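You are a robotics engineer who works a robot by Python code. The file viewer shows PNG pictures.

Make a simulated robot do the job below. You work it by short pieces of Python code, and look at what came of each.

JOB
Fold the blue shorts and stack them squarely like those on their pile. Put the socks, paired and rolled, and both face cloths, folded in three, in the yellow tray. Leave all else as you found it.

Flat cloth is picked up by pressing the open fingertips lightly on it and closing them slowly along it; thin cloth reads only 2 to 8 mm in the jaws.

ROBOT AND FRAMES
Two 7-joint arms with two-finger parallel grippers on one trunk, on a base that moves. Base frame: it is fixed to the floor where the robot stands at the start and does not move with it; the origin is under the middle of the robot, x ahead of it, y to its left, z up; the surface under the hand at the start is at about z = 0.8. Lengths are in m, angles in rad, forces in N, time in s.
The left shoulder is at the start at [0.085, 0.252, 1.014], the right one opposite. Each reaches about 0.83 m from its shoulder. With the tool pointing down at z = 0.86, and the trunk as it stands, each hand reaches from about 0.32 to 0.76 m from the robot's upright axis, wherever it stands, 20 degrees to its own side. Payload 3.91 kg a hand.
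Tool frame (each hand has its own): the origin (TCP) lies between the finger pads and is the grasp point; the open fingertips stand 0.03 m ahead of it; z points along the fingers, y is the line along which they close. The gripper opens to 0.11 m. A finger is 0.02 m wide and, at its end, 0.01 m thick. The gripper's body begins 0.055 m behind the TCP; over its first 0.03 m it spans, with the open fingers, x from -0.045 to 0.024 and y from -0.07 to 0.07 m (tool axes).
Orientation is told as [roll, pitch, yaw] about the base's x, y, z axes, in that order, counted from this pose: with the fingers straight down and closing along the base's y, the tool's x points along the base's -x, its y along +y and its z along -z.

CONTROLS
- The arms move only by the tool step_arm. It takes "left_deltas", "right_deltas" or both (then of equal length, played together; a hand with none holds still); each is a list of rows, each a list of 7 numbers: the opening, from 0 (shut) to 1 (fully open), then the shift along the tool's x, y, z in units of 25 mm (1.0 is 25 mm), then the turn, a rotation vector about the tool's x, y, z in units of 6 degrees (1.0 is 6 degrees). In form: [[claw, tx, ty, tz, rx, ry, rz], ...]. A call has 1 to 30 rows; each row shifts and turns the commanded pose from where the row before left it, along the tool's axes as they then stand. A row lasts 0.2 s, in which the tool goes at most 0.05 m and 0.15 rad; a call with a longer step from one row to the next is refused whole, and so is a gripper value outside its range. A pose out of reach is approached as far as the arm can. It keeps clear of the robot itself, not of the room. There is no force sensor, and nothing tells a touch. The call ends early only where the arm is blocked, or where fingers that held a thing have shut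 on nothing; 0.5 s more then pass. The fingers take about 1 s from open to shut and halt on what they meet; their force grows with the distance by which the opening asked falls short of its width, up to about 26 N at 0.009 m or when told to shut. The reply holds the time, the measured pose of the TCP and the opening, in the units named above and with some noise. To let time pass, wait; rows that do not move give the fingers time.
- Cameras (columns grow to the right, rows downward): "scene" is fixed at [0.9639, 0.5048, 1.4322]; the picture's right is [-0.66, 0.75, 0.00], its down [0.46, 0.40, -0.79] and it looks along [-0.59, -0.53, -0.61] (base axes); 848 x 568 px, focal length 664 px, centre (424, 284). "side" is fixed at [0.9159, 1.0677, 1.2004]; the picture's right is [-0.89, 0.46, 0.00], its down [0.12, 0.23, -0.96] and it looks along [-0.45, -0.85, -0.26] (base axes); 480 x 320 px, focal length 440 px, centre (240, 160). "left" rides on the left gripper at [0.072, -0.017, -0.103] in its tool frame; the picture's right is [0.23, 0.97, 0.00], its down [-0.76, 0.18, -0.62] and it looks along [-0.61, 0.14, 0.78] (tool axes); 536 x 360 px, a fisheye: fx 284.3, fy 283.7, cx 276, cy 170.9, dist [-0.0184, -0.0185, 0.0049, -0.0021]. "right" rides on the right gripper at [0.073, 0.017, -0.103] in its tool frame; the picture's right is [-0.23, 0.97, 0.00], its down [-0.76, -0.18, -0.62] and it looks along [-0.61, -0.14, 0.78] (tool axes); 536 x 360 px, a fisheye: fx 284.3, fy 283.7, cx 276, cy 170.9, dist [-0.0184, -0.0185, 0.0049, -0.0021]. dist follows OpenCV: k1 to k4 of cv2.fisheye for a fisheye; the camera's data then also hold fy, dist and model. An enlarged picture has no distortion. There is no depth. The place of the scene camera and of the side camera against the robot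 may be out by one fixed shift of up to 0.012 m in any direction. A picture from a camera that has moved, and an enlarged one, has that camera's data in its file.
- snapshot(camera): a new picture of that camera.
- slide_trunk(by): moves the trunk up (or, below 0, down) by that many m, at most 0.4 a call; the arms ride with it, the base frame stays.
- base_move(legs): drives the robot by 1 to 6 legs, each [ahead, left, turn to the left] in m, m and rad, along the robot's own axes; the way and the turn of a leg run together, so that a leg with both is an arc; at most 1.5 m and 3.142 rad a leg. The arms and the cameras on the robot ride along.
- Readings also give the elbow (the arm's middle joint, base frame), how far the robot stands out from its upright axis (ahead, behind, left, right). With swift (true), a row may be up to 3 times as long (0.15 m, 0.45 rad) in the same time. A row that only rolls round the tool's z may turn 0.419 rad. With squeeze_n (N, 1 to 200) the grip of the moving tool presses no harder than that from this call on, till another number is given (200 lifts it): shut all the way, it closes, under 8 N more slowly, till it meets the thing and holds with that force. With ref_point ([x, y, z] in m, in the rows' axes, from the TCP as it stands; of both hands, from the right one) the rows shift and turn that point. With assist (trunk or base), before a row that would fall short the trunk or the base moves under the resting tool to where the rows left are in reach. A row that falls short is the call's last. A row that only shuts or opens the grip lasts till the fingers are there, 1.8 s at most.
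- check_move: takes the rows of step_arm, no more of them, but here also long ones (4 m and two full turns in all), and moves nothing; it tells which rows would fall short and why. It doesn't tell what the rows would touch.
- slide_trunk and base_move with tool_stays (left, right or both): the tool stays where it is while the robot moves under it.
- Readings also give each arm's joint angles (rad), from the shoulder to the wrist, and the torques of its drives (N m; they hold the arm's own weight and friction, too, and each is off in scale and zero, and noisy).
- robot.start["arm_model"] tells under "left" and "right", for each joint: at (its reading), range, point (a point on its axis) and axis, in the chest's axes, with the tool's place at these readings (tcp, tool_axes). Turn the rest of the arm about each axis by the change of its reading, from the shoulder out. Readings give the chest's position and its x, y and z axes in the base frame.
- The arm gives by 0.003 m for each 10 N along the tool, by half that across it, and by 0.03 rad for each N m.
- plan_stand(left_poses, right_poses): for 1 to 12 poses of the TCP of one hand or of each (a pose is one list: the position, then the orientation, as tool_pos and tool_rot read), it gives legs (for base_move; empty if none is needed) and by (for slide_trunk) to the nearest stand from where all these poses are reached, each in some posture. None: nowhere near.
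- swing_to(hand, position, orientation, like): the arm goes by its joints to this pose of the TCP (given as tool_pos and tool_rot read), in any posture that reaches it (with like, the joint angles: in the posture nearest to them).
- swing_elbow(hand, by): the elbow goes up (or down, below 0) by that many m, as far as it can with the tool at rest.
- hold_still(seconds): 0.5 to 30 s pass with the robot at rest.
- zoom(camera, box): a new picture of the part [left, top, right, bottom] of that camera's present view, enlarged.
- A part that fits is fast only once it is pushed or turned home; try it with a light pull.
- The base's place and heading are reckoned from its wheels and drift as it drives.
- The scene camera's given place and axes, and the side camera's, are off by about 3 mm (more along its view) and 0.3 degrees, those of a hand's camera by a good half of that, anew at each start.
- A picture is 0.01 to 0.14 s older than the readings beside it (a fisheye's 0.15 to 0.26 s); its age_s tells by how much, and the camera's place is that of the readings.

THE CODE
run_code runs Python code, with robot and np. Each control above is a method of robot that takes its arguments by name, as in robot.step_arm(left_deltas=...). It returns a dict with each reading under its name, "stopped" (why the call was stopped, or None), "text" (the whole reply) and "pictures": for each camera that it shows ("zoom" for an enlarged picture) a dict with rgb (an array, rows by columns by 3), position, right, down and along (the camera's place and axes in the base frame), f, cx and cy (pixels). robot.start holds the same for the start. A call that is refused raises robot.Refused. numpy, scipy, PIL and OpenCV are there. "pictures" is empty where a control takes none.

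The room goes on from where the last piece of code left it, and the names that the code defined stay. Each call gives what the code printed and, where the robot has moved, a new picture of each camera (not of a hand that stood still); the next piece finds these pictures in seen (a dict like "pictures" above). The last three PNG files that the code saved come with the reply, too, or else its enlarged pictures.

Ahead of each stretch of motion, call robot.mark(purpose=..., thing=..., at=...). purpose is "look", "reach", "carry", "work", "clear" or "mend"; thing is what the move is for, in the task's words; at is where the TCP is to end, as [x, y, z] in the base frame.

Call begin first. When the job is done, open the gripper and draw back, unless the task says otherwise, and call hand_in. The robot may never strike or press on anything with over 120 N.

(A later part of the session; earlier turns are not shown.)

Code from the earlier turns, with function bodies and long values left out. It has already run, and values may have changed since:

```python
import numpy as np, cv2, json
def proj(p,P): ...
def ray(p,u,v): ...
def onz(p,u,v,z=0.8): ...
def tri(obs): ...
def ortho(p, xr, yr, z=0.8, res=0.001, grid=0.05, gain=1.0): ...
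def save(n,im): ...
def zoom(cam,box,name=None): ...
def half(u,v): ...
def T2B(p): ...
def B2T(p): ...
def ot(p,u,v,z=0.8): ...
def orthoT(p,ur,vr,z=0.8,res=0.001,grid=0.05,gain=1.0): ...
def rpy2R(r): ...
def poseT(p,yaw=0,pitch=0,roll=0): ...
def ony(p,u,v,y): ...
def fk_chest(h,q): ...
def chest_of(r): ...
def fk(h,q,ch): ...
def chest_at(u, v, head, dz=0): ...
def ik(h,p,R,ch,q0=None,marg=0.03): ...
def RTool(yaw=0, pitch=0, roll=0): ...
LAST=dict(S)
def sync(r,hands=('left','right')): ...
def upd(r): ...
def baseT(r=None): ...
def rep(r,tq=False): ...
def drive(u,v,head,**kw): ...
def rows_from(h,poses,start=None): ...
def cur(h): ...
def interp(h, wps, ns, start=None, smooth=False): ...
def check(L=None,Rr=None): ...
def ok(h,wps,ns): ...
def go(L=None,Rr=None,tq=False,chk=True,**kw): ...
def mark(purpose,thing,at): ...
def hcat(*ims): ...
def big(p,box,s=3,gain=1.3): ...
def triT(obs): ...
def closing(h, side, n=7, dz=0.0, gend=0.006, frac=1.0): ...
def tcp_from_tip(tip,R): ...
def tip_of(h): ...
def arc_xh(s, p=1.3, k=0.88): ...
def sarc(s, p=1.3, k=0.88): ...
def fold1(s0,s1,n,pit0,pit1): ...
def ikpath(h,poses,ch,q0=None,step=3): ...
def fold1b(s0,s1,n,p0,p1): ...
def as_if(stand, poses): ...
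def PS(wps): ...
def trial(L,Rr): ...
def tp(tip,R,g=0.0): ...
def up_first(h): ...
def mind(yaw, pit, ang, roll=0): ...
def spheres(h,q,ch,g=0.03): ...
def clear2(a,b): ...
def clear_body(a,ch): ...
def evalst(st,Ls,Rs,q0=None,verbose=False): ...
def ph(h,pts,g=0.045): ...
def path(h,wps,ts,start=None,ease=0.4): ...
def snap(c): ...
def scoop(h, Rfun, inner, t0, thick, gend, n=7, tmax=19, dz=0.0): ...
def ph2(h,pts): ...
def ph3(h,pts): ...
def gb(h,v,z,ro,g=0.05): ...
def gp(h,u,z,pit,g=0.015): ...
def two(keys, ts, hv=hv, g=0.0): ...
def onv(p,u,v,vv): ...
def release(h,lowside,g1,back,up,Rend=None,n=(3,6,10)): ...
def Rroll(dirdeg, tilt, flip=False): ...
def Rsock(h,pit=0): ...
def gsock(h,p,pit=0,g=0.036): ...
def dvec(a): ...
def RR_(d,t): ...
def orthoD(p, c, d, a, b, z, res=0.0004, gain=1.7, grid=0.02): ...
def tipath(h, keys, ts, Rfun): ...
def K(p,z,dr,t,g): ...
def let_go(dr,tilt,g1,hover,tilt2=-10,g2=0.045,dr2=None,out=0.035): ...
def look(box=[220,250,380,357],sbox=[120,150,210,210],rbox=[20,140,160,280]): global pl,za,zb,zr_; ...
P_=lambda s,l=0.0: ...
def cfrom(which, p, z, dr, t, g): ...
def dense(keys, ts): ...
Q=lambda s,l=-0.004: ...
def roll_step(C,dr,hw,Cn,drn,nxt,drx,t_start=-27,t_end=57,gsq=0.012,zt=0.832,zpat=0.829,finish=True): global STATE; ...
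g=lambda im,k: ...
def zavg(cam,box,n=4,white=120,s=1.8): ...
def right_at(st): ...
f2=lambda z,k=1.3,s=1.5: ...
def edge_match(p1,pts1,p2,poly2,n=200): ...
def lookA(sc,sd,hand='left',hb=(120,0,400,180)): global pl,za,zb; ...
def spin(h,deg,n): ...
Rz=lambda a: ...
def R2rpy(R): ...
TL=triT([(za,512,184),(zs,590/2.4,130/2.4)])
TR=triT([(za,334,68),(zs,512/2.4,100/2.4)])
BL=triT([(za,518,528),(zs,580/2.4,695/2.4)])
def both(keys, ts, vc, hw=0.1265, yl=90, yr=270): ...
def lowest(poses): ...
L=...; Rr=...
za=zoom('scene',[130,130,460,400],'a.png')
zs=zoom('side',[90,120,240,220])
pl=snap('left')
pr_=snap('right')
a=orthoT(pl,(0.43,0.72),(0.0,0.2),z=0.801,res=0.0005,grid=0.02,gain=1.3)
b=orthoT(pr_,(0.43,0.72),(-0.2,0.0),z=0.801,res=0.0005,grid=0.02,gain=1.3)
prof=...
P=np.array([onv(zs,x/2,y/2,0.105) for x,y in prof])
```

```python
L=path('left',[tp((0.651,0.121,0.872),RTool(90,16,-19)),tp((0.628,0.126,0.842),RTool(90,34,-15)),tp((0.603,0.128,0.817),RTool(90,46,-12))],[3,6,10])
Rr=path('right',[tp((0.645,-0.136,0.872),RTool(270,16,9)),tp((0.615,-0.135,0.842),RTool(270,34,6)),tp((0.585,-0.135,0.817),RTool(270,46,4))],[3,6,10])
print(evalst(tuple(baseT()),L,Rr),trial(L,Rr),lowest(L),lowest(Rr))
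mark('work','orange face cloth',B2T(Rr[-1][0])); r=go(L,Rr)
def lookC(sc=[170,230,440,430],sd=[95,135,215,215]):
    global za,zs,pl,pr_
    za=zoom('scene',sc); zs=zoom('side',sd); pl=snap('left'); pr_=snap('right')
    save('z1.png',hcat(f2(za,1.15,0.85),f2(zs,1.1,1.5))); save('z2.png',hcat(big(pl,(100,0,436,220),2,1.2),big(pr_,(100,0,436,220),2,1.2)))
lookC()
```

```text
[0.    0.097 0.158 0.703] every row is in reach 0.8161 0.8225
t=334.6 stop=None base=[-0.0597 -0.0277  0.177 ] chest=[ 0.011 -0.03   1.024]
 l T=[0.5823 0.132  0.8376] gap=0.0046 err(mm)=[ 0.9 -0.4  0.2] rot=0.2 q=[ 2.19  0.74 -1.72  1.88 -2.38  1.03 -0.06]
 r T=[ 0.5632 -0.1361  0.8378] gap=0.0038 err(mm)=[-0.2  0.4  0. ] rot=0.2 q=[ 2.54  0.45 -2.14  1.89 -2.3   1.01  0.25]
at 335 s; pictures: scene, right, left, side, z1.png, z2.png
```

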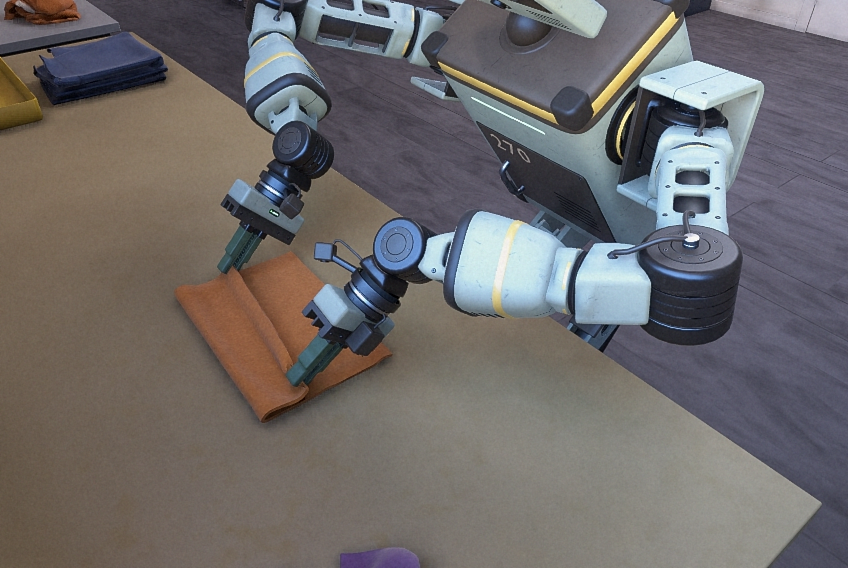

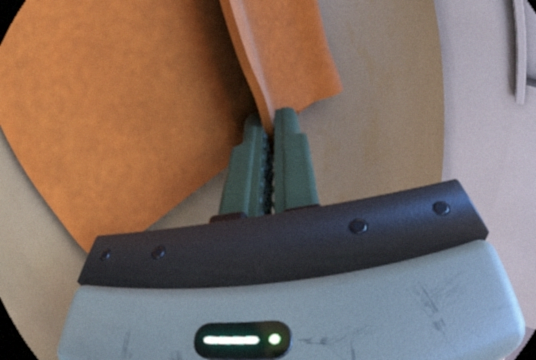

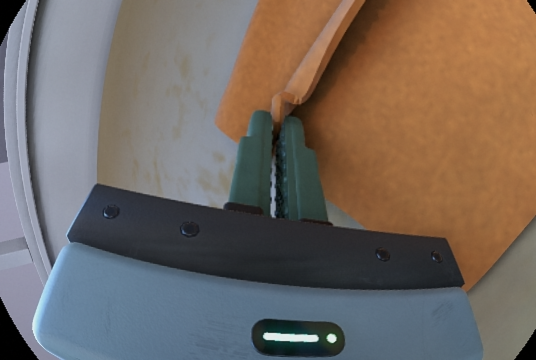

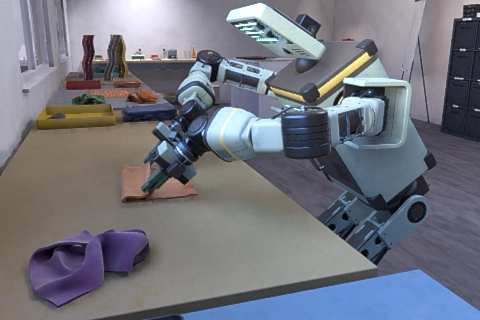

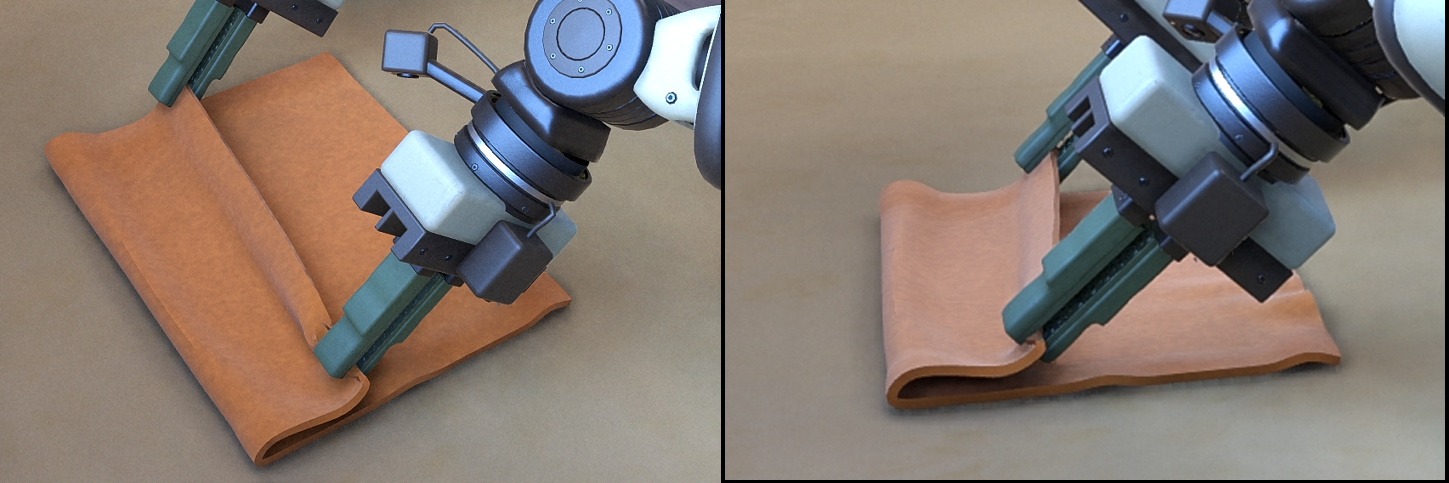

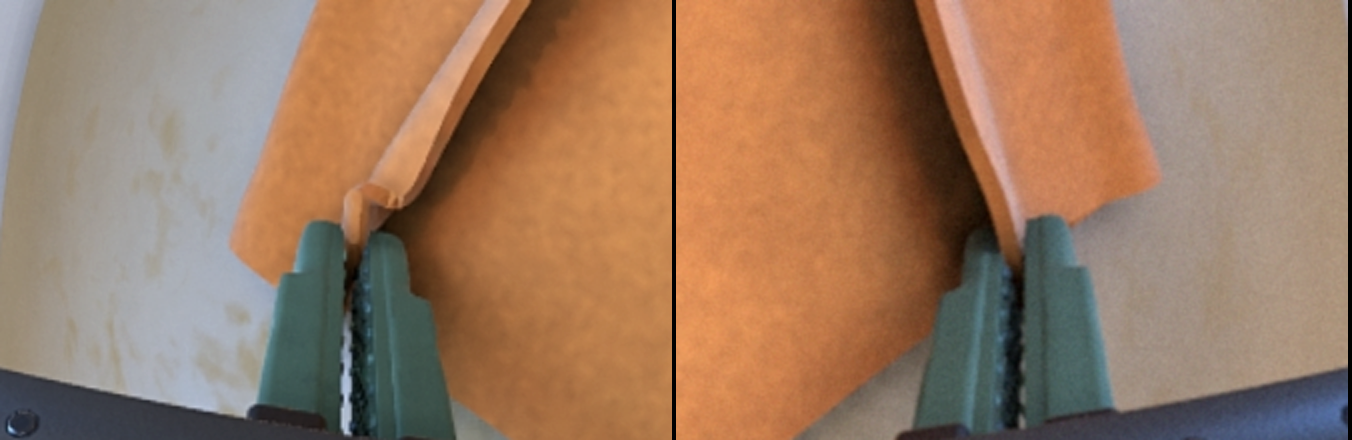

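```python
q=lambda x,y,z: ot(za,x/0.85,y/0.85,z)
NL,NR,FL,FR=q(570,300,0.803),q(328,54,0.803),q(258,462,0.803),q(46,148,0.808)
print(NL,NR,FL,FR,np.linalg.norm(NL-FL),np.linalg.norm(NR-FR),np.linalg.norm(NL-NR),np.linalg.norm(FL-FR))
print('hand cams apex',ot(pl,100+232/2,245/2,0.806),ot(pr_,100+(1160-676)/2,180/2,0.807))
save('o.png',orthoT(za,(0.44,0.72),(-0.22,0.16),z=0.806,res=0.0005,grid=0.02,gain=1.2))
```

```text
[0.4843 0.1179 0.803 ] [ 0.4693 -0.1821  0.803 ] [0.6785 0.1146 0.803 ] [ 0.6631 -0.195   0.808 ] 0.19422803608130312 0.19429320626311156 0.30037476591751183 0.3100230959138367
hand cams apex [0.6601 0.158  0.806 ] [ 0.661  -0.1479  0.807 ]
at 335 s; pictures: o.png
```

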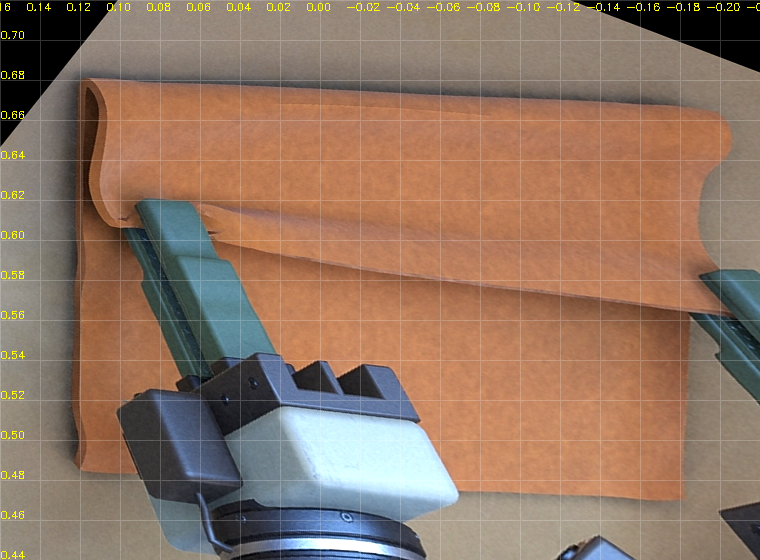

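```python
def rel2(h,yaw,vend,uend=0.59):
    p,R,g=cur(h); g0=LAST[h+'_finger_gap']; g1=0.02; y=B2T(R[:,1]); y=y*np.sign(-y[2])
    p1=p-y*(g1-g0)/2
    out=[(T2B(p+(p1-p)*f),R,g0+(g1-g0)*f) for f in (0.5,1.0)]
    Re=RTool(yaw,8,0)
    return out+path(h,[(p1+[-0.03,0,0.004],R,g1),(p1+[-0.03,(vend-p1[1])*0.4,0.045],None,0.03),tp((uend,vend,0.885),Re,0.046)],[3,6,11],start=(p1,R,g1))
L=rel2('left',90,0.103); Rr=rel2('right',270,-0.097)
print(evalst(tuple(baseT()),L,Rr),trial(L,Rr),lowest(L),lowest(Rr))
mark('clear','orange face cloth',B2T(Rr[-1][0])); r=go(L,Rr)
lookC()
```

```text
[0.    0.    0.131 1.153] every row is in reach 0.8189 0.8254
t=337.7 stop=None base=[-0.0598 -0.0278  0.177 ] chest=[ 0.01  -0.03   1.025]
 l T=[0.5866 0.103  0.9156] gap=0.0458 err(mm)=[ 0.8 -0.   0.9] rot=0.1 q=[ 2.38  0.38 -1.62  1.24 -1.51  1.56 -0.71]
 r T=[ 0.5853 -0.0961  0.9146] gap=0.0458 err(mm)=[-0.5  0.9 -0.1] rot=0.2 q=[ 2.5   0.2  -1.85  1.15 -1.31  1.43 -0.67]
at 338 s; pictures: scene, right, left, side, z1.png, z2.png
```

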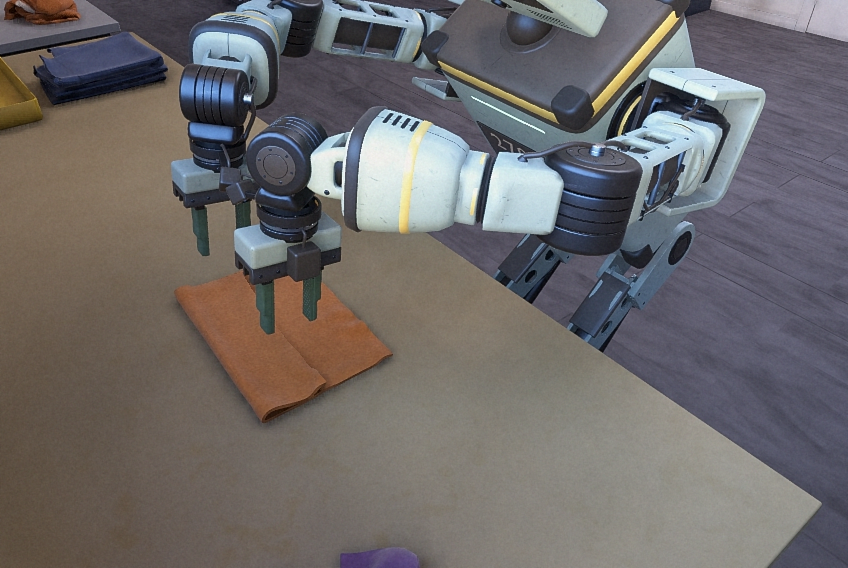

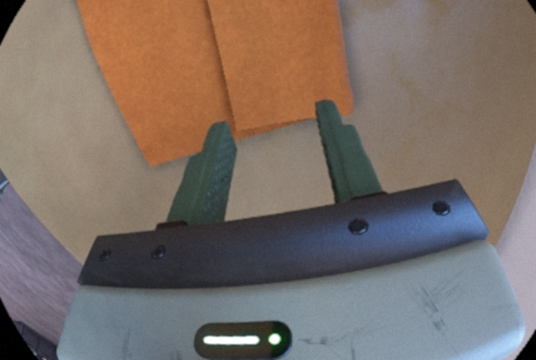

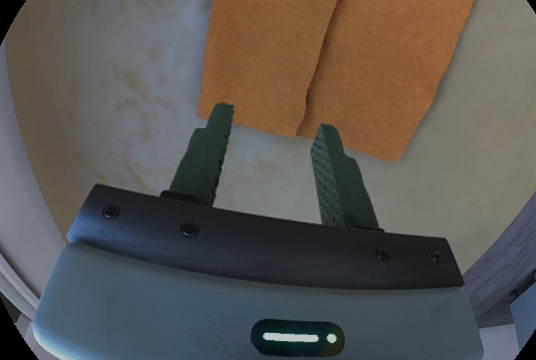

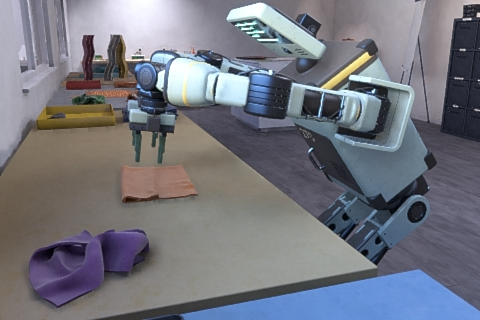

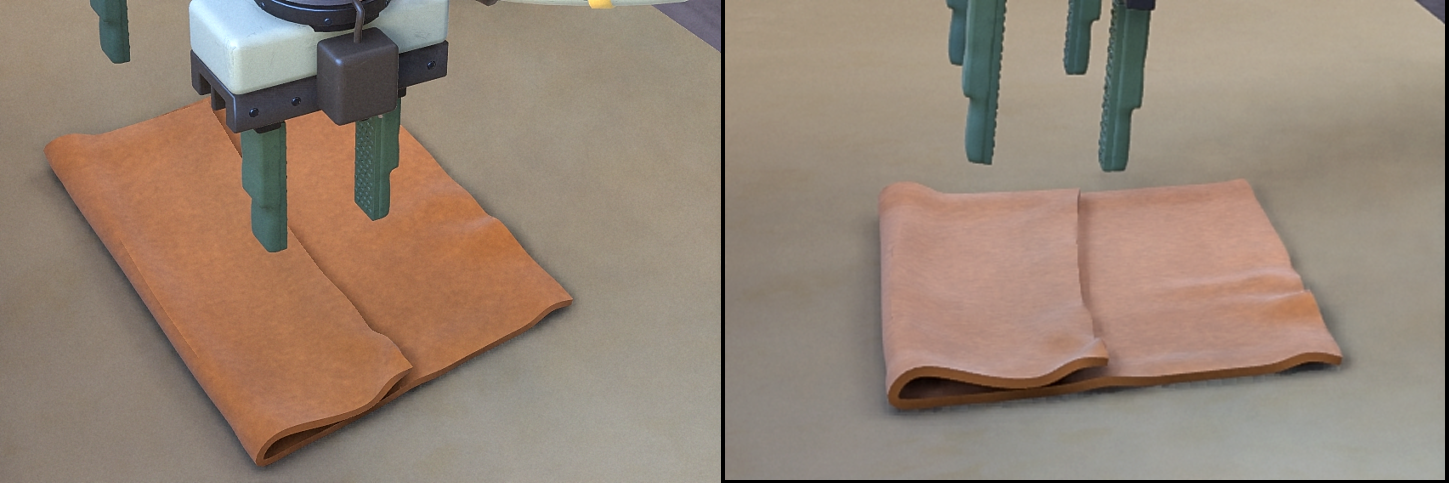

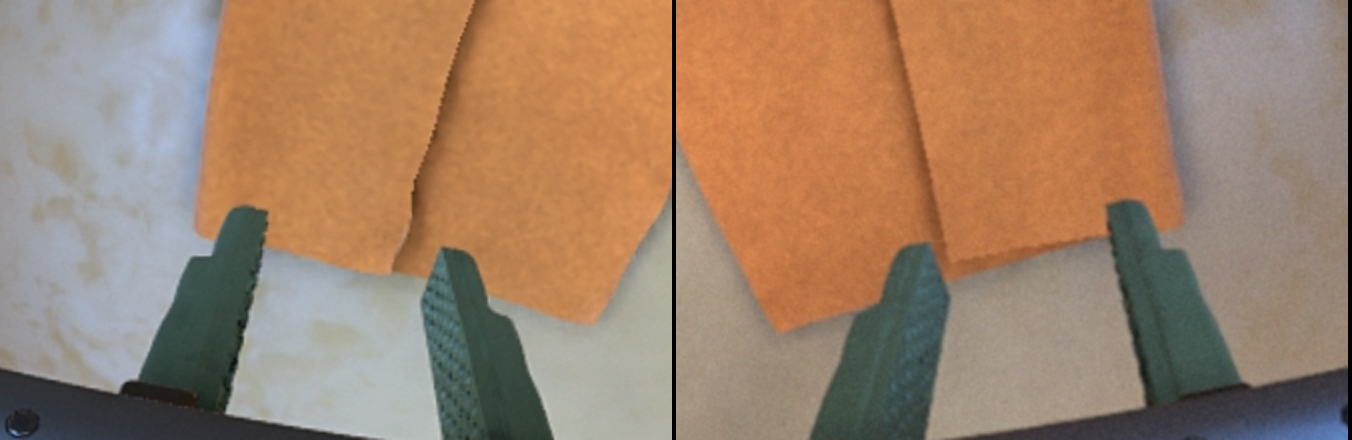

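```python
zc=zoom('scene',[200,150,275,210],'a.png')
a=orthoT(pl,(0.43,0.72),(0.0,0.2),z=0.806,res=0.0005,grid=0.02,gain=1.3); b=orthoT(pr_,(0.43,0.72),(-0.2,0.0),z=0.806,res=0.0005,grid=0.02,gain=1.3)
save('o.png',hcat(a,b)); print(B2T(pl['position']),B2T(pr_['position']))
```

```text
[0.589284   0.03106868 1.0193    ] [ 0.5877022  -0.02289934  1.0193    ]
at 338 s; pictures: a.png, o.png
```

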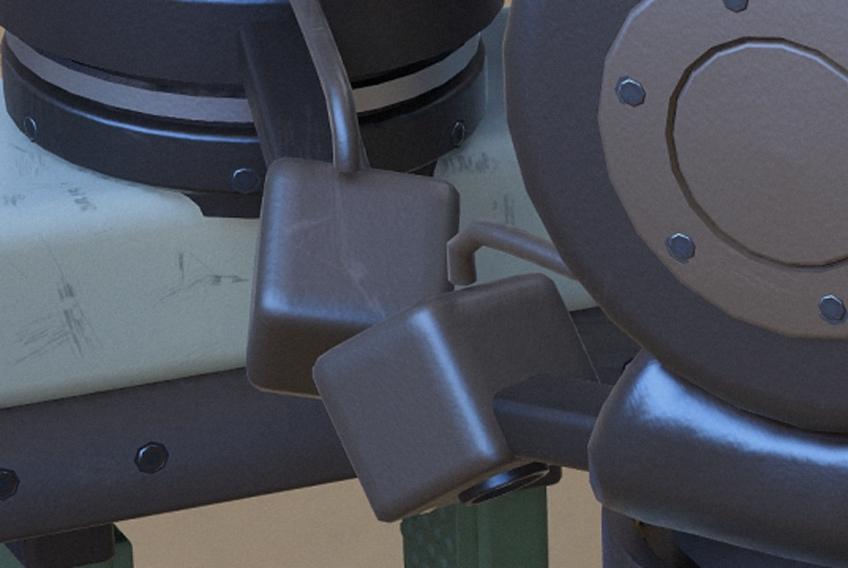

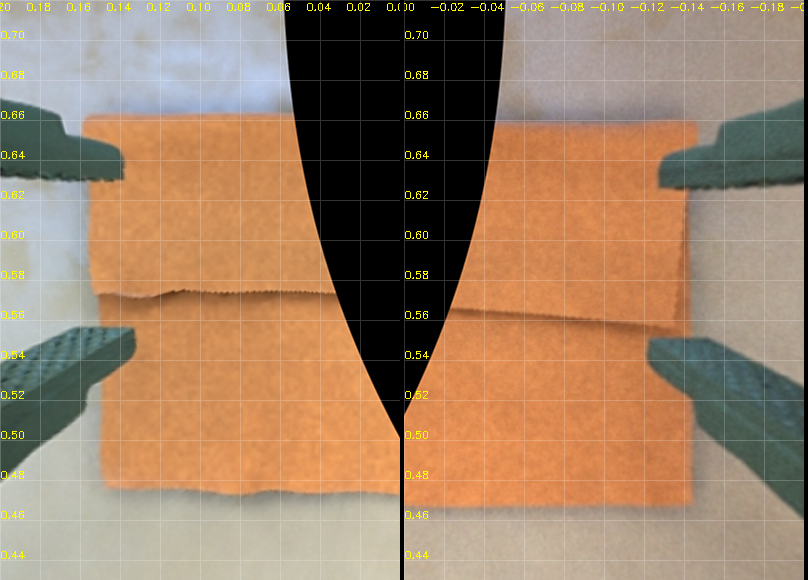

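```python
mark('reach','orange face cloth',[0.65,-0.117,0.83]); r=drive(0.03,-0.028,0)
def edge_pose(yaw,uin,v,zin,t,g,roll=0):
    # inner (near) pad edge at uin,zin; wrist leaning away by t
    R=RTool(yaw,-t,roll); y=B2T(R[:,1]); y=y*np.sign(y[0]); c=np.array([uin,v,zin])+y*g/2
    return tp(c,R,g)
eL=edge_pose(90,0.663-0.033,0.123,0.8035,8,0.043); eR=edge_pose(270,0.659-0.033,-0.117,0.804,8,0.043)
up=np.array([0,0,0.03])
L=path('left',[(eL[0]+up,eL[1],eL[2]),eL],[4,8]); Rr=path('right',[(eR[0]+up,eR[1],eR[2]),eR],[4,8])
print(evalst(tuple(baseT()),L[3:],Rr[3:]),trial(L,Rr))
r=go(L,Rr)
lookC()
```

```text
t=339.3 stop=None base=[ 0.0326 -0.0274 -0.2241] chest=[ 0.101 -0.03   1.025]
 l T=[0.677  0.1021 0.9152] gap=0.0458 err(mm)=[0. 0. 0.] rot=0.0 q=[ 2.38  0.38 -1.63  1.25 -1.51  1.56 -0.7 ]
 r T=[ 0.6753 -0.0984  0.9148] gap=0.0458 err(mm)=[0. 0. 0.] rot=0.0 q=[ 2.5   0.2  -1.85  1.15 -1.31  1.43 -0.66]
[0.    0.04  0.199 1.048] every row is in reach
t=341.2 stop=None base=[ 0.0329 -0.0275 -0.2241] chest=[ 0.101 -0.03   1.025]
 l T=[0.6556 0.1231 0.8304] gap=0.0427 err(mm)=[0.1 0.1 0.2] rot=0.2 q=[ 2.23  0.36 -1.65  1.13 -1.41  1.64 -0.81]
 r T=[ 0.6522 -0.117   0.8319] gap=0.0430 err(mm)=[0.7 0.  1.2] rot=0.2 q=[ 2.33  0.2  -1.85  1.04 -1.22  1.53 -0.77]
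at 341 s; pictures: scene, right, left, side, z1.png, z2.png
```

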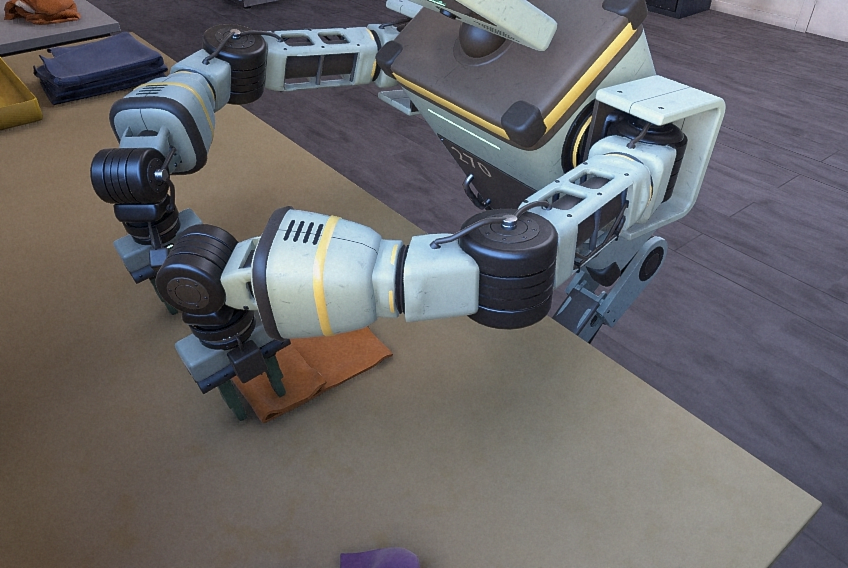

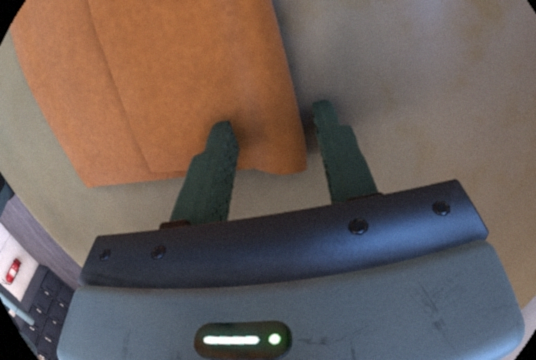

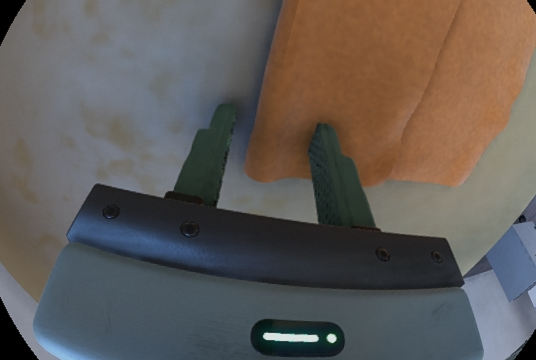

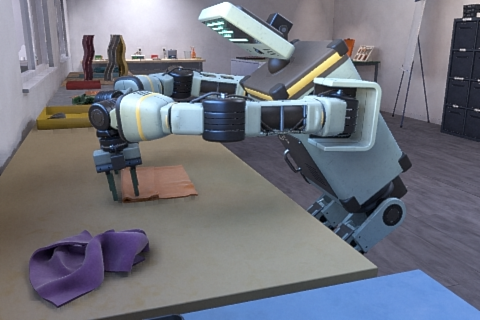

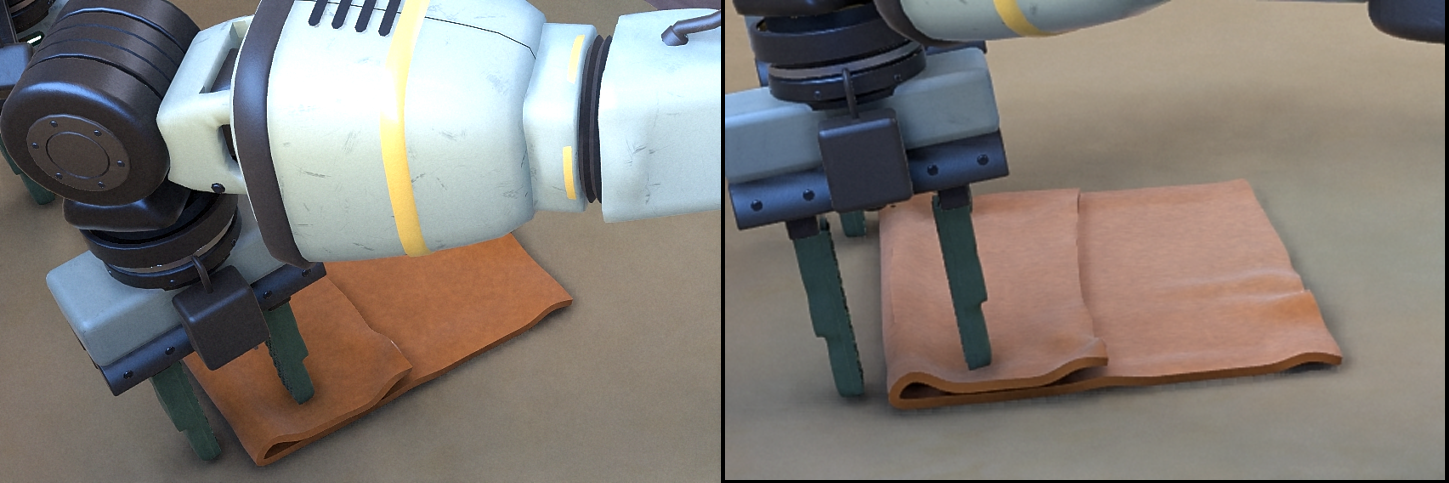

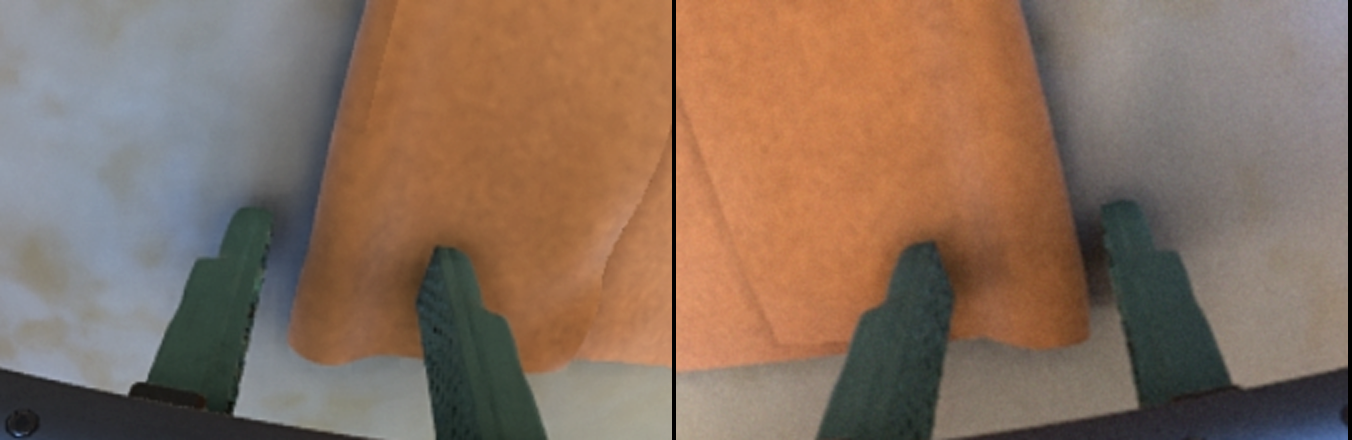

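```python
L=scoop('left',lambda t:RTool(90,-t,0),(-1,0,0),8,0.0068,0.008,n=7,tmax=15,dz=-0.001)
Rr=scoop('right',lambda t:RTool(270,-t,0),(-1,0,0),8,0.0068,0.008,n=7,tmax=15,dz=-0.0005)
L=[(p+[0,0,-0.0012],R,g_) for p,R,g_ in L]
print(trial(L,Rr)); mark('reach','orange face cloth',B2T(Rr[-1][0])); r=go(L,Rr)
lookC(sd=[95,160,170,210])
```

```text
every row is in reach
t=343.1 stop=None base=[ 0.0329 -0.0275 -0.2241] chest=[ 0.101 -0.03   1.025]
 l T=[0.6416 0.1228 0.8303] gap=0.0088 err(mm)=[-0.1 -0.2  1.1] rot=0.3 q=[ 2.21  0.34 -1.64  1.06 -1.34  1.73 -0.84]
 r T=[ 0.6384 -0.1167  0.8337] gap=0.0070 err(mm)=[0.8 0.3 2.3] rot=0.3 q=[ 2.31  0.17 -1.83  0.98 -1.15  1.63 -0.8 ]
at 343 s; pictures: scene, right, left, side, z1.png, z2.png
```

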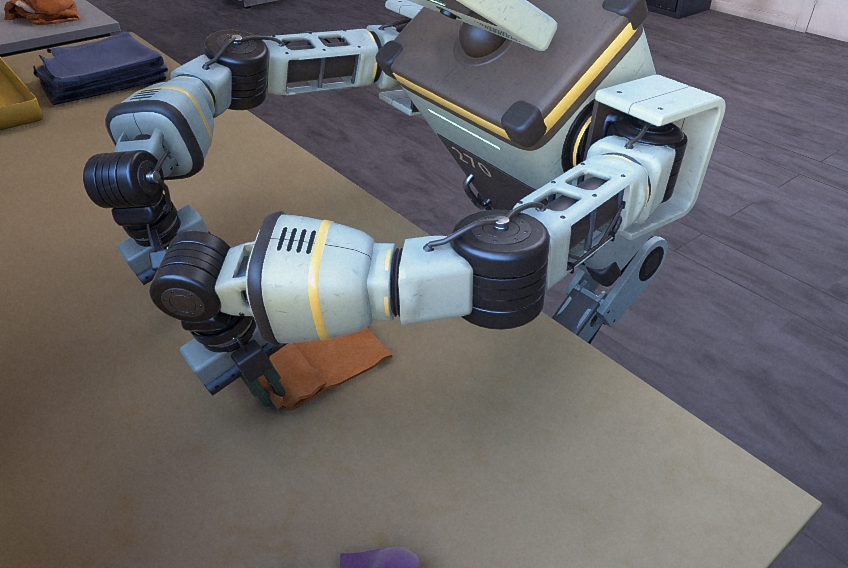

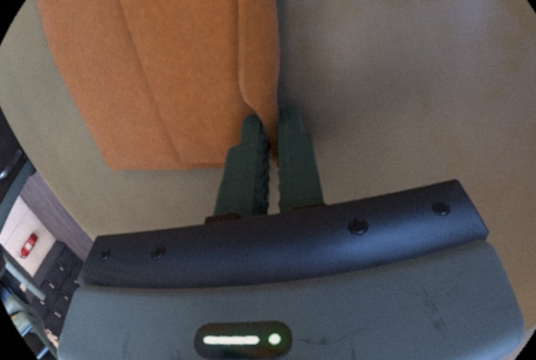

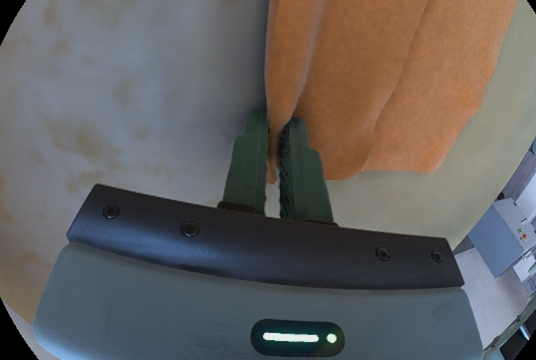

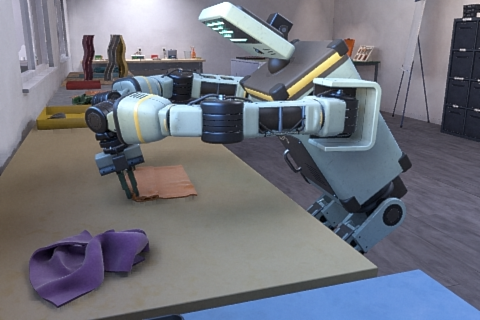

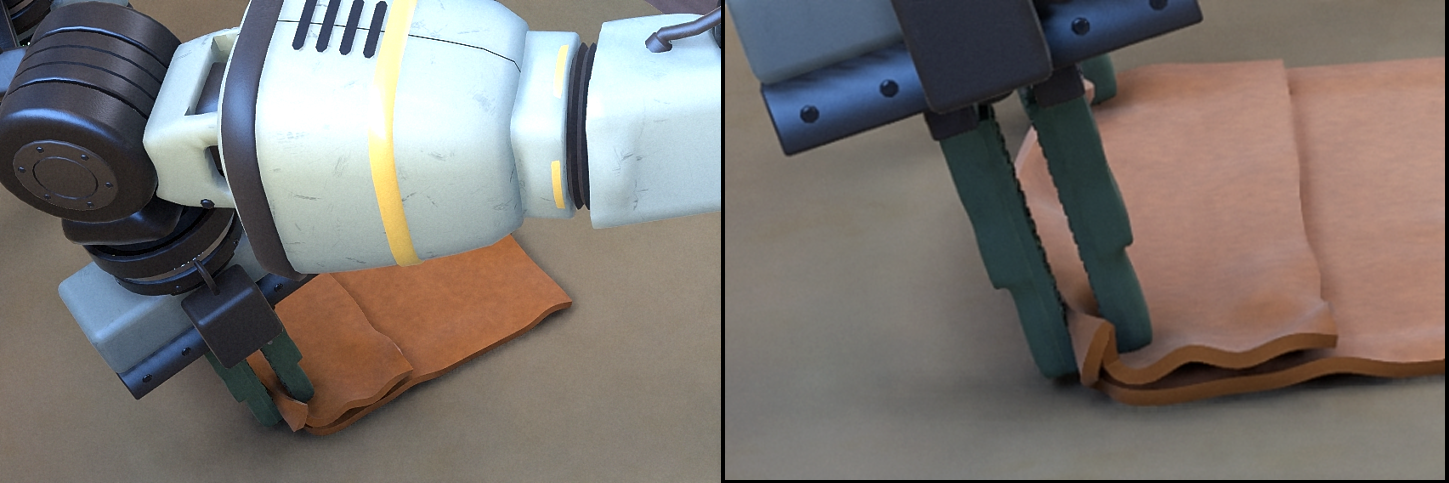

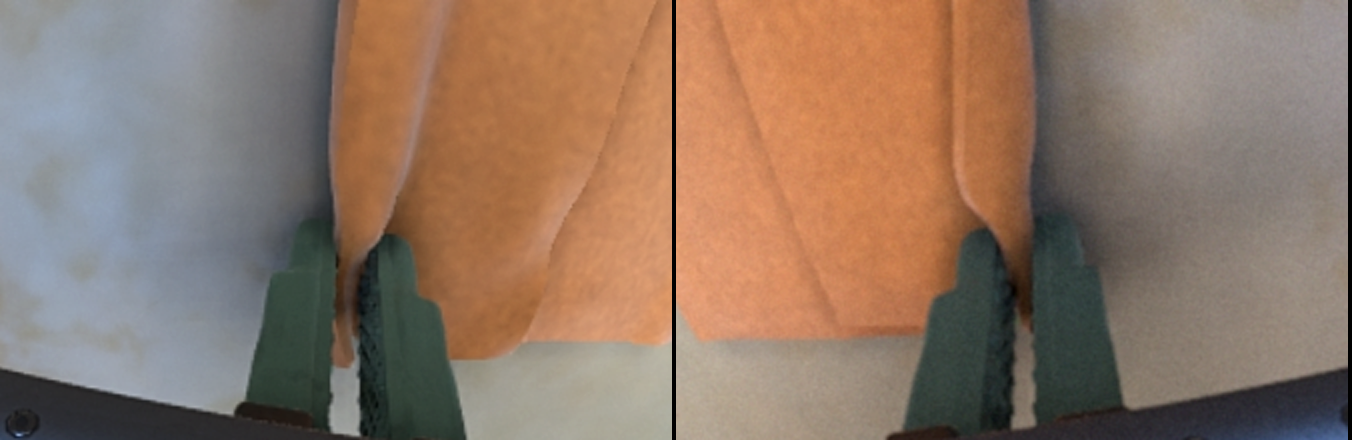

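```python
L,Rr=both([(0.622,0.87,-8,-2,2,0),(0.60,0.97,0,-4,4,0),(0.61,1.07,8,-5,5,0)],[3,7,11],0.003,hw=0.12)
print(evalst(tuple(baseT()),L,Rr),trial(L,Rr))
mark('carry','orange face cloth',B2T(Rr[-1][0])); r=go(L,Rr)
lookC(sc=[100,60,380,330],sd=[70,40,220,170])
```

```text
[0.    0.043 0.197 1.069] every row is in reach
t=345.8 stop=None base=[ 0.0329 -0.0275 -0.2241] chest=[ 0.101 -0.03   1.024]
 l T=[0.6064 0.1253 1.0994] gap=0.0077 err(mm)=[ 0.6 -0.3 -0.2] rot=0.1 q=[ 2.64  0.48 -1.44  1.31 -1.3   1.84 -0.65]
 r T=[ 0.6053 -0.1192  1.1   ] gap=0.0056 err(mm)=[-0.6  0.4  0.4] rot=0.3 q=[ 2.78  0.33 -1.66  1.24 -1.13  1.69 -0.61]
at 346 s; pictures: scene, right, left, side, z1.png, z2.png
```

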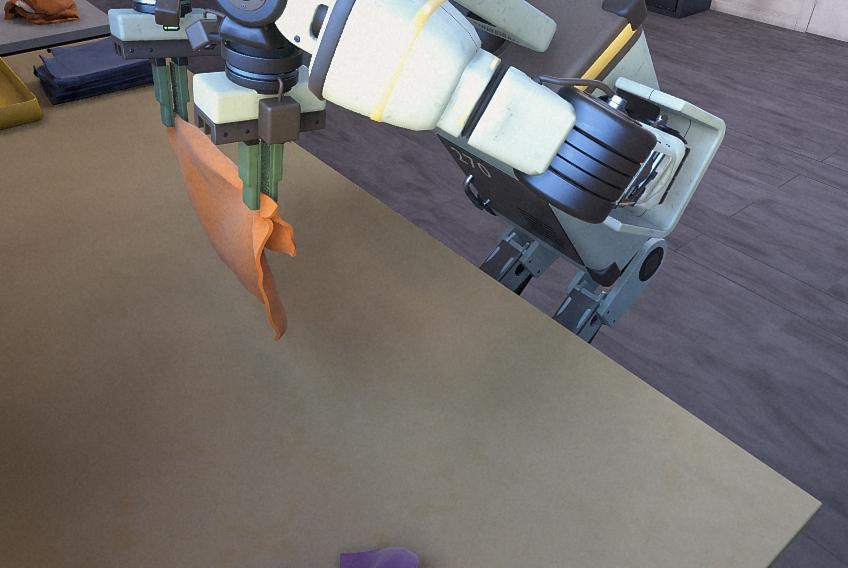

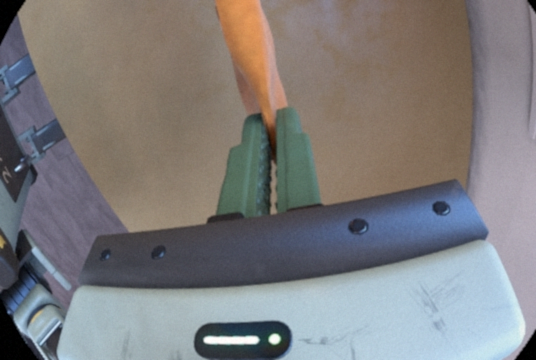

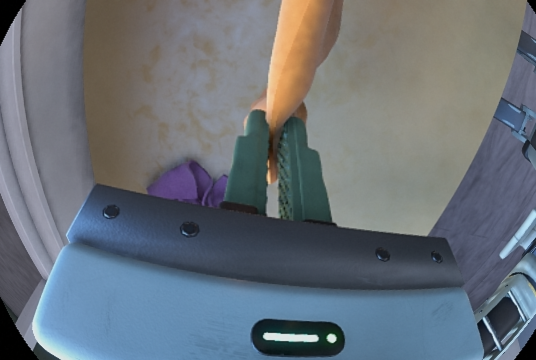

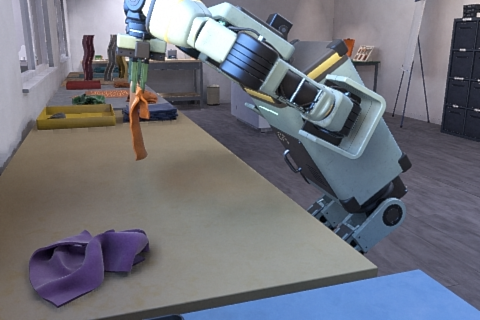

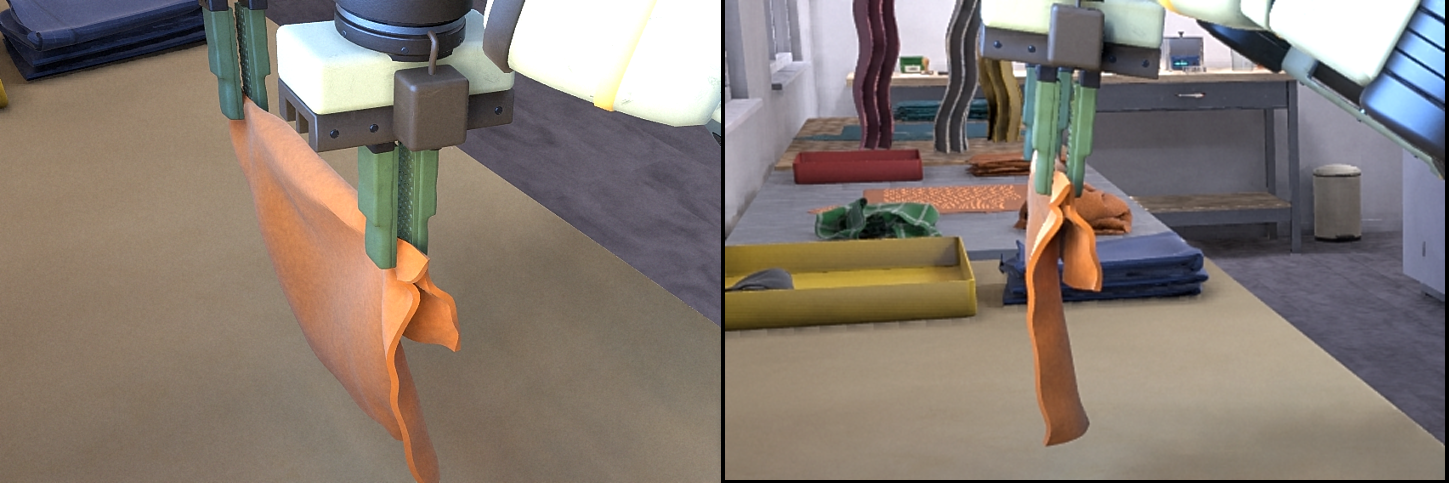

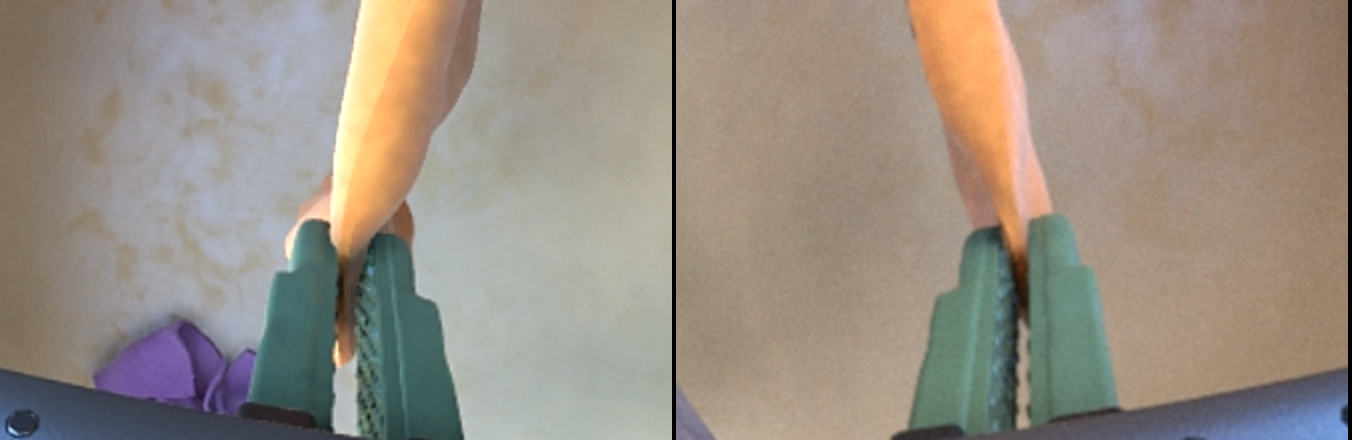

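```python
zs2_=zoom('side',[105,75,180,170]); save('a.png',f2(zs2_,1.1,2.6))
zc=zoom('scene',[150,100,330,350]); save('b.png',f2(zc,1.15,1.4))
print(zs2_['rgb'].shape)
```

```text
(320, 480, 3)
at 348 s; pictures: a.png, b.png
```

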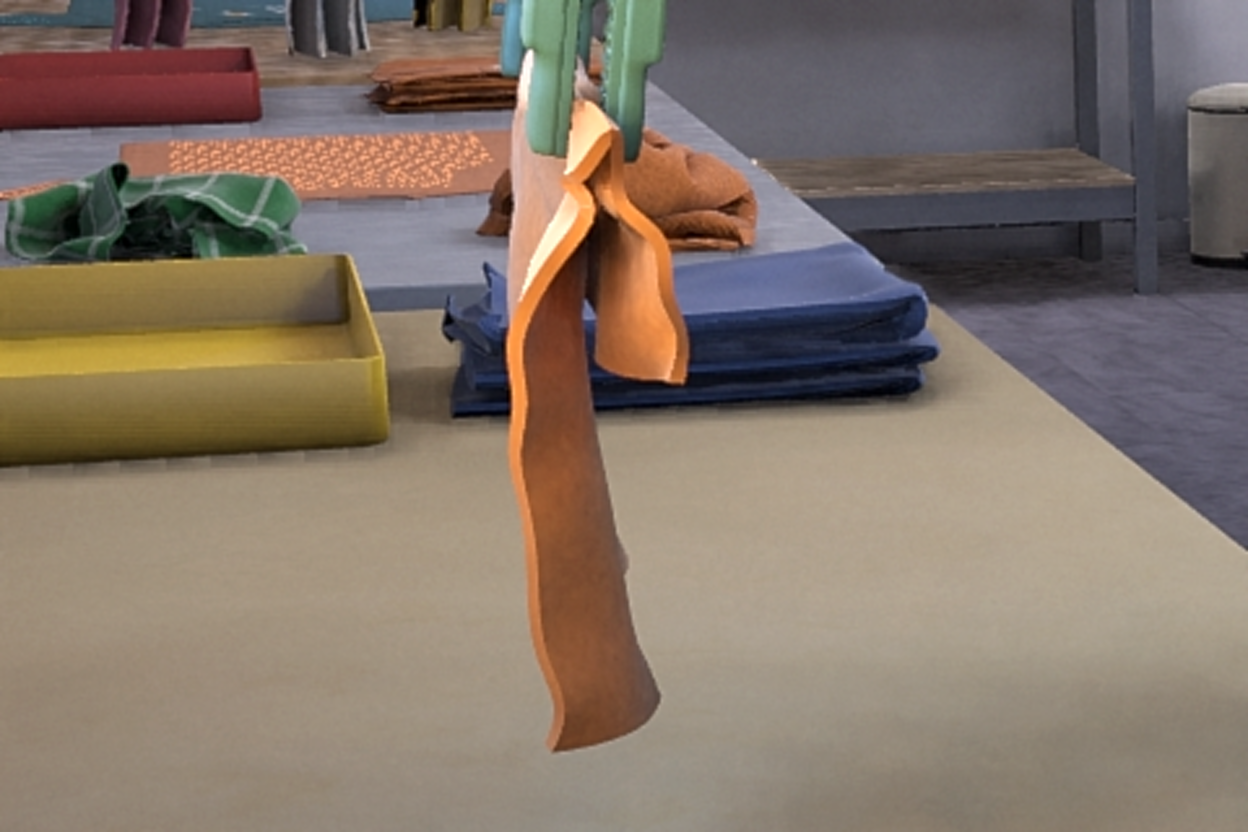

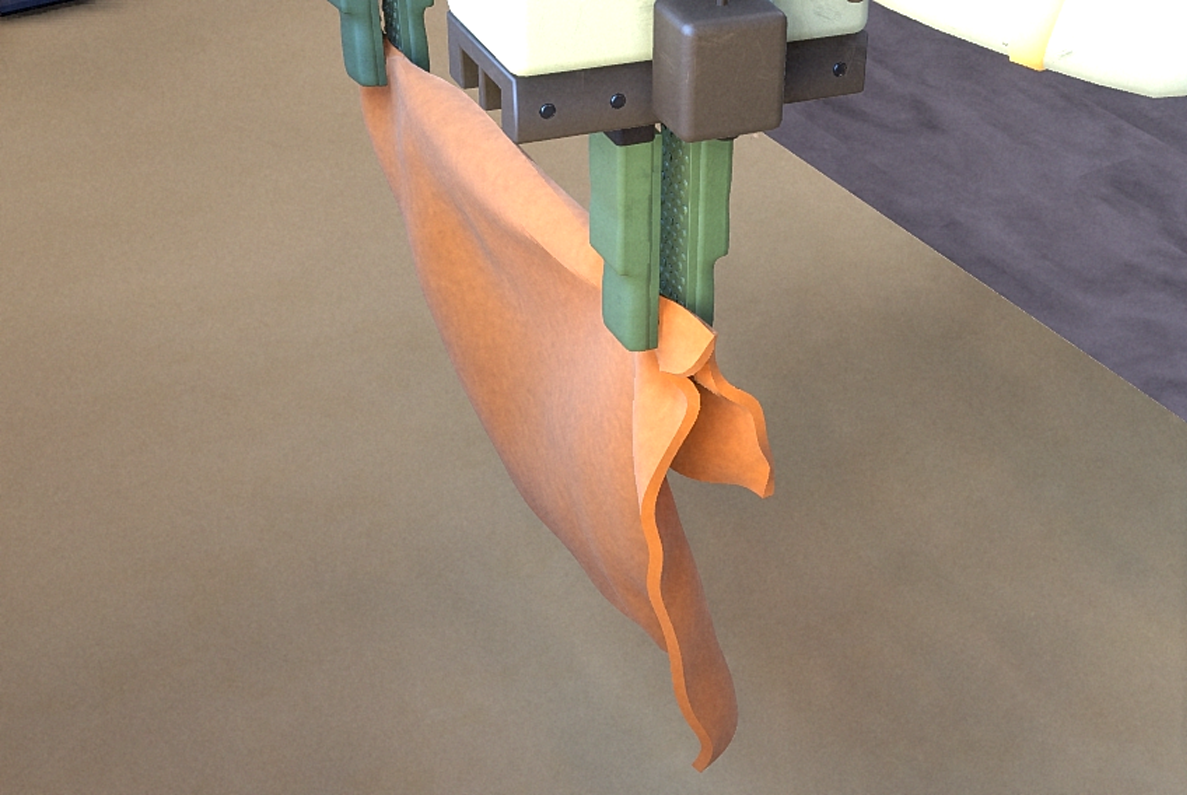

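```python
T_=triT([(zc,668/1.4,343/1.4),(zs2_,585/2.6,158/2.6)]); Fb=triT([(zc,769/1.4,495/1.4),(zs2_,680/2.6,383/2.6)]); Bb=triT([(zc,700/1.4,770/1.4),(zs2_,555/2.6,750/2.6)])
print(T_,Fb,Bb)
v_=Bb[0][1]
for nm,prof in [('long',[(555,750),(558,710),(537,640),(530,540),(516,450),(520,400),(515,340),(530,295),(565,245),(587,210),(583,190),(568,180),(590,160),(610,130)]),('flap',[(610,130),(616,165),(615,195),(655,235),(668,280),(682,330),(680,383)])]:
    P=np.array([onv(zs2_,x/2.6,y/2.6,v_) for x,y in prof]); print(nm,np.linalg.norm(np.diff(P,axis=0),axis=1).sum())
print(triT([(zc,392/1.4,78/1.4),(zs2_,545/2.6,77/2.6)]))
```

```text
(array([0.6252, 0.098 , 1.0768]), array([0.0018, 0.0018])) (array([0.6035, 0.1102, 1.0138]), array([0.0019, 0.0019])) (array([0.6447, 0.1075, 0.9083]), array([0.0015, 0.0015]))
long 0.18977250517737082
flap 0.0774769865470264
(array([ 0.6153, -0.1544,  1.0768]), array([0.0025, 0.0025]))
at 348 s; pictures: none, as the robot has not moved
```

```python
mark('carry','orange face cloth',[0.73,-1.29,1.10]); r=drive(0.155,-1.205,2)
pl=snap('left'); pr_=snap('right')
a=orthoT(pl,(0.6,1.06),(-1.25,-0.9),z=0.845,res=0.0007,gain=1.4); b=orthoT(pr_,(0.6,1.06),(-1.48,-1.15),z=0.845,res=0.0007,gain=1.4)
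save('o.png',hcat(a,b)); zz=zoom('side',[25,55,175,145],'a.png')
```

```text
t=362.3 stop=stopped in leg 1: the robot was blocked (the scanner: something stands in the base's way); the commanded pose is now the measured one base=[ 0.1644 -1.2045  2.5261] chest=[ 0.228 -1.202  1.024]
 l T=[ 0.7258 -1.0247  1.0994] gap=0.0077 err(mm)=[0. 0. 0.] rot=0.0 q=[ 2.64  0.48 -1.44  1.31 -1.3   1.84 -0.65]
 r T=[ 0.7361 -1.2698  1.0992] gap=0.0056 err(mm)=[0. 0. 0.] rot=0.0 q=[ 2.77  0.32 -1.67  1.24 -1.13  1.69 -0.61]
at 363 s; pictures: scene, right, left, side, o.png, a.png
```

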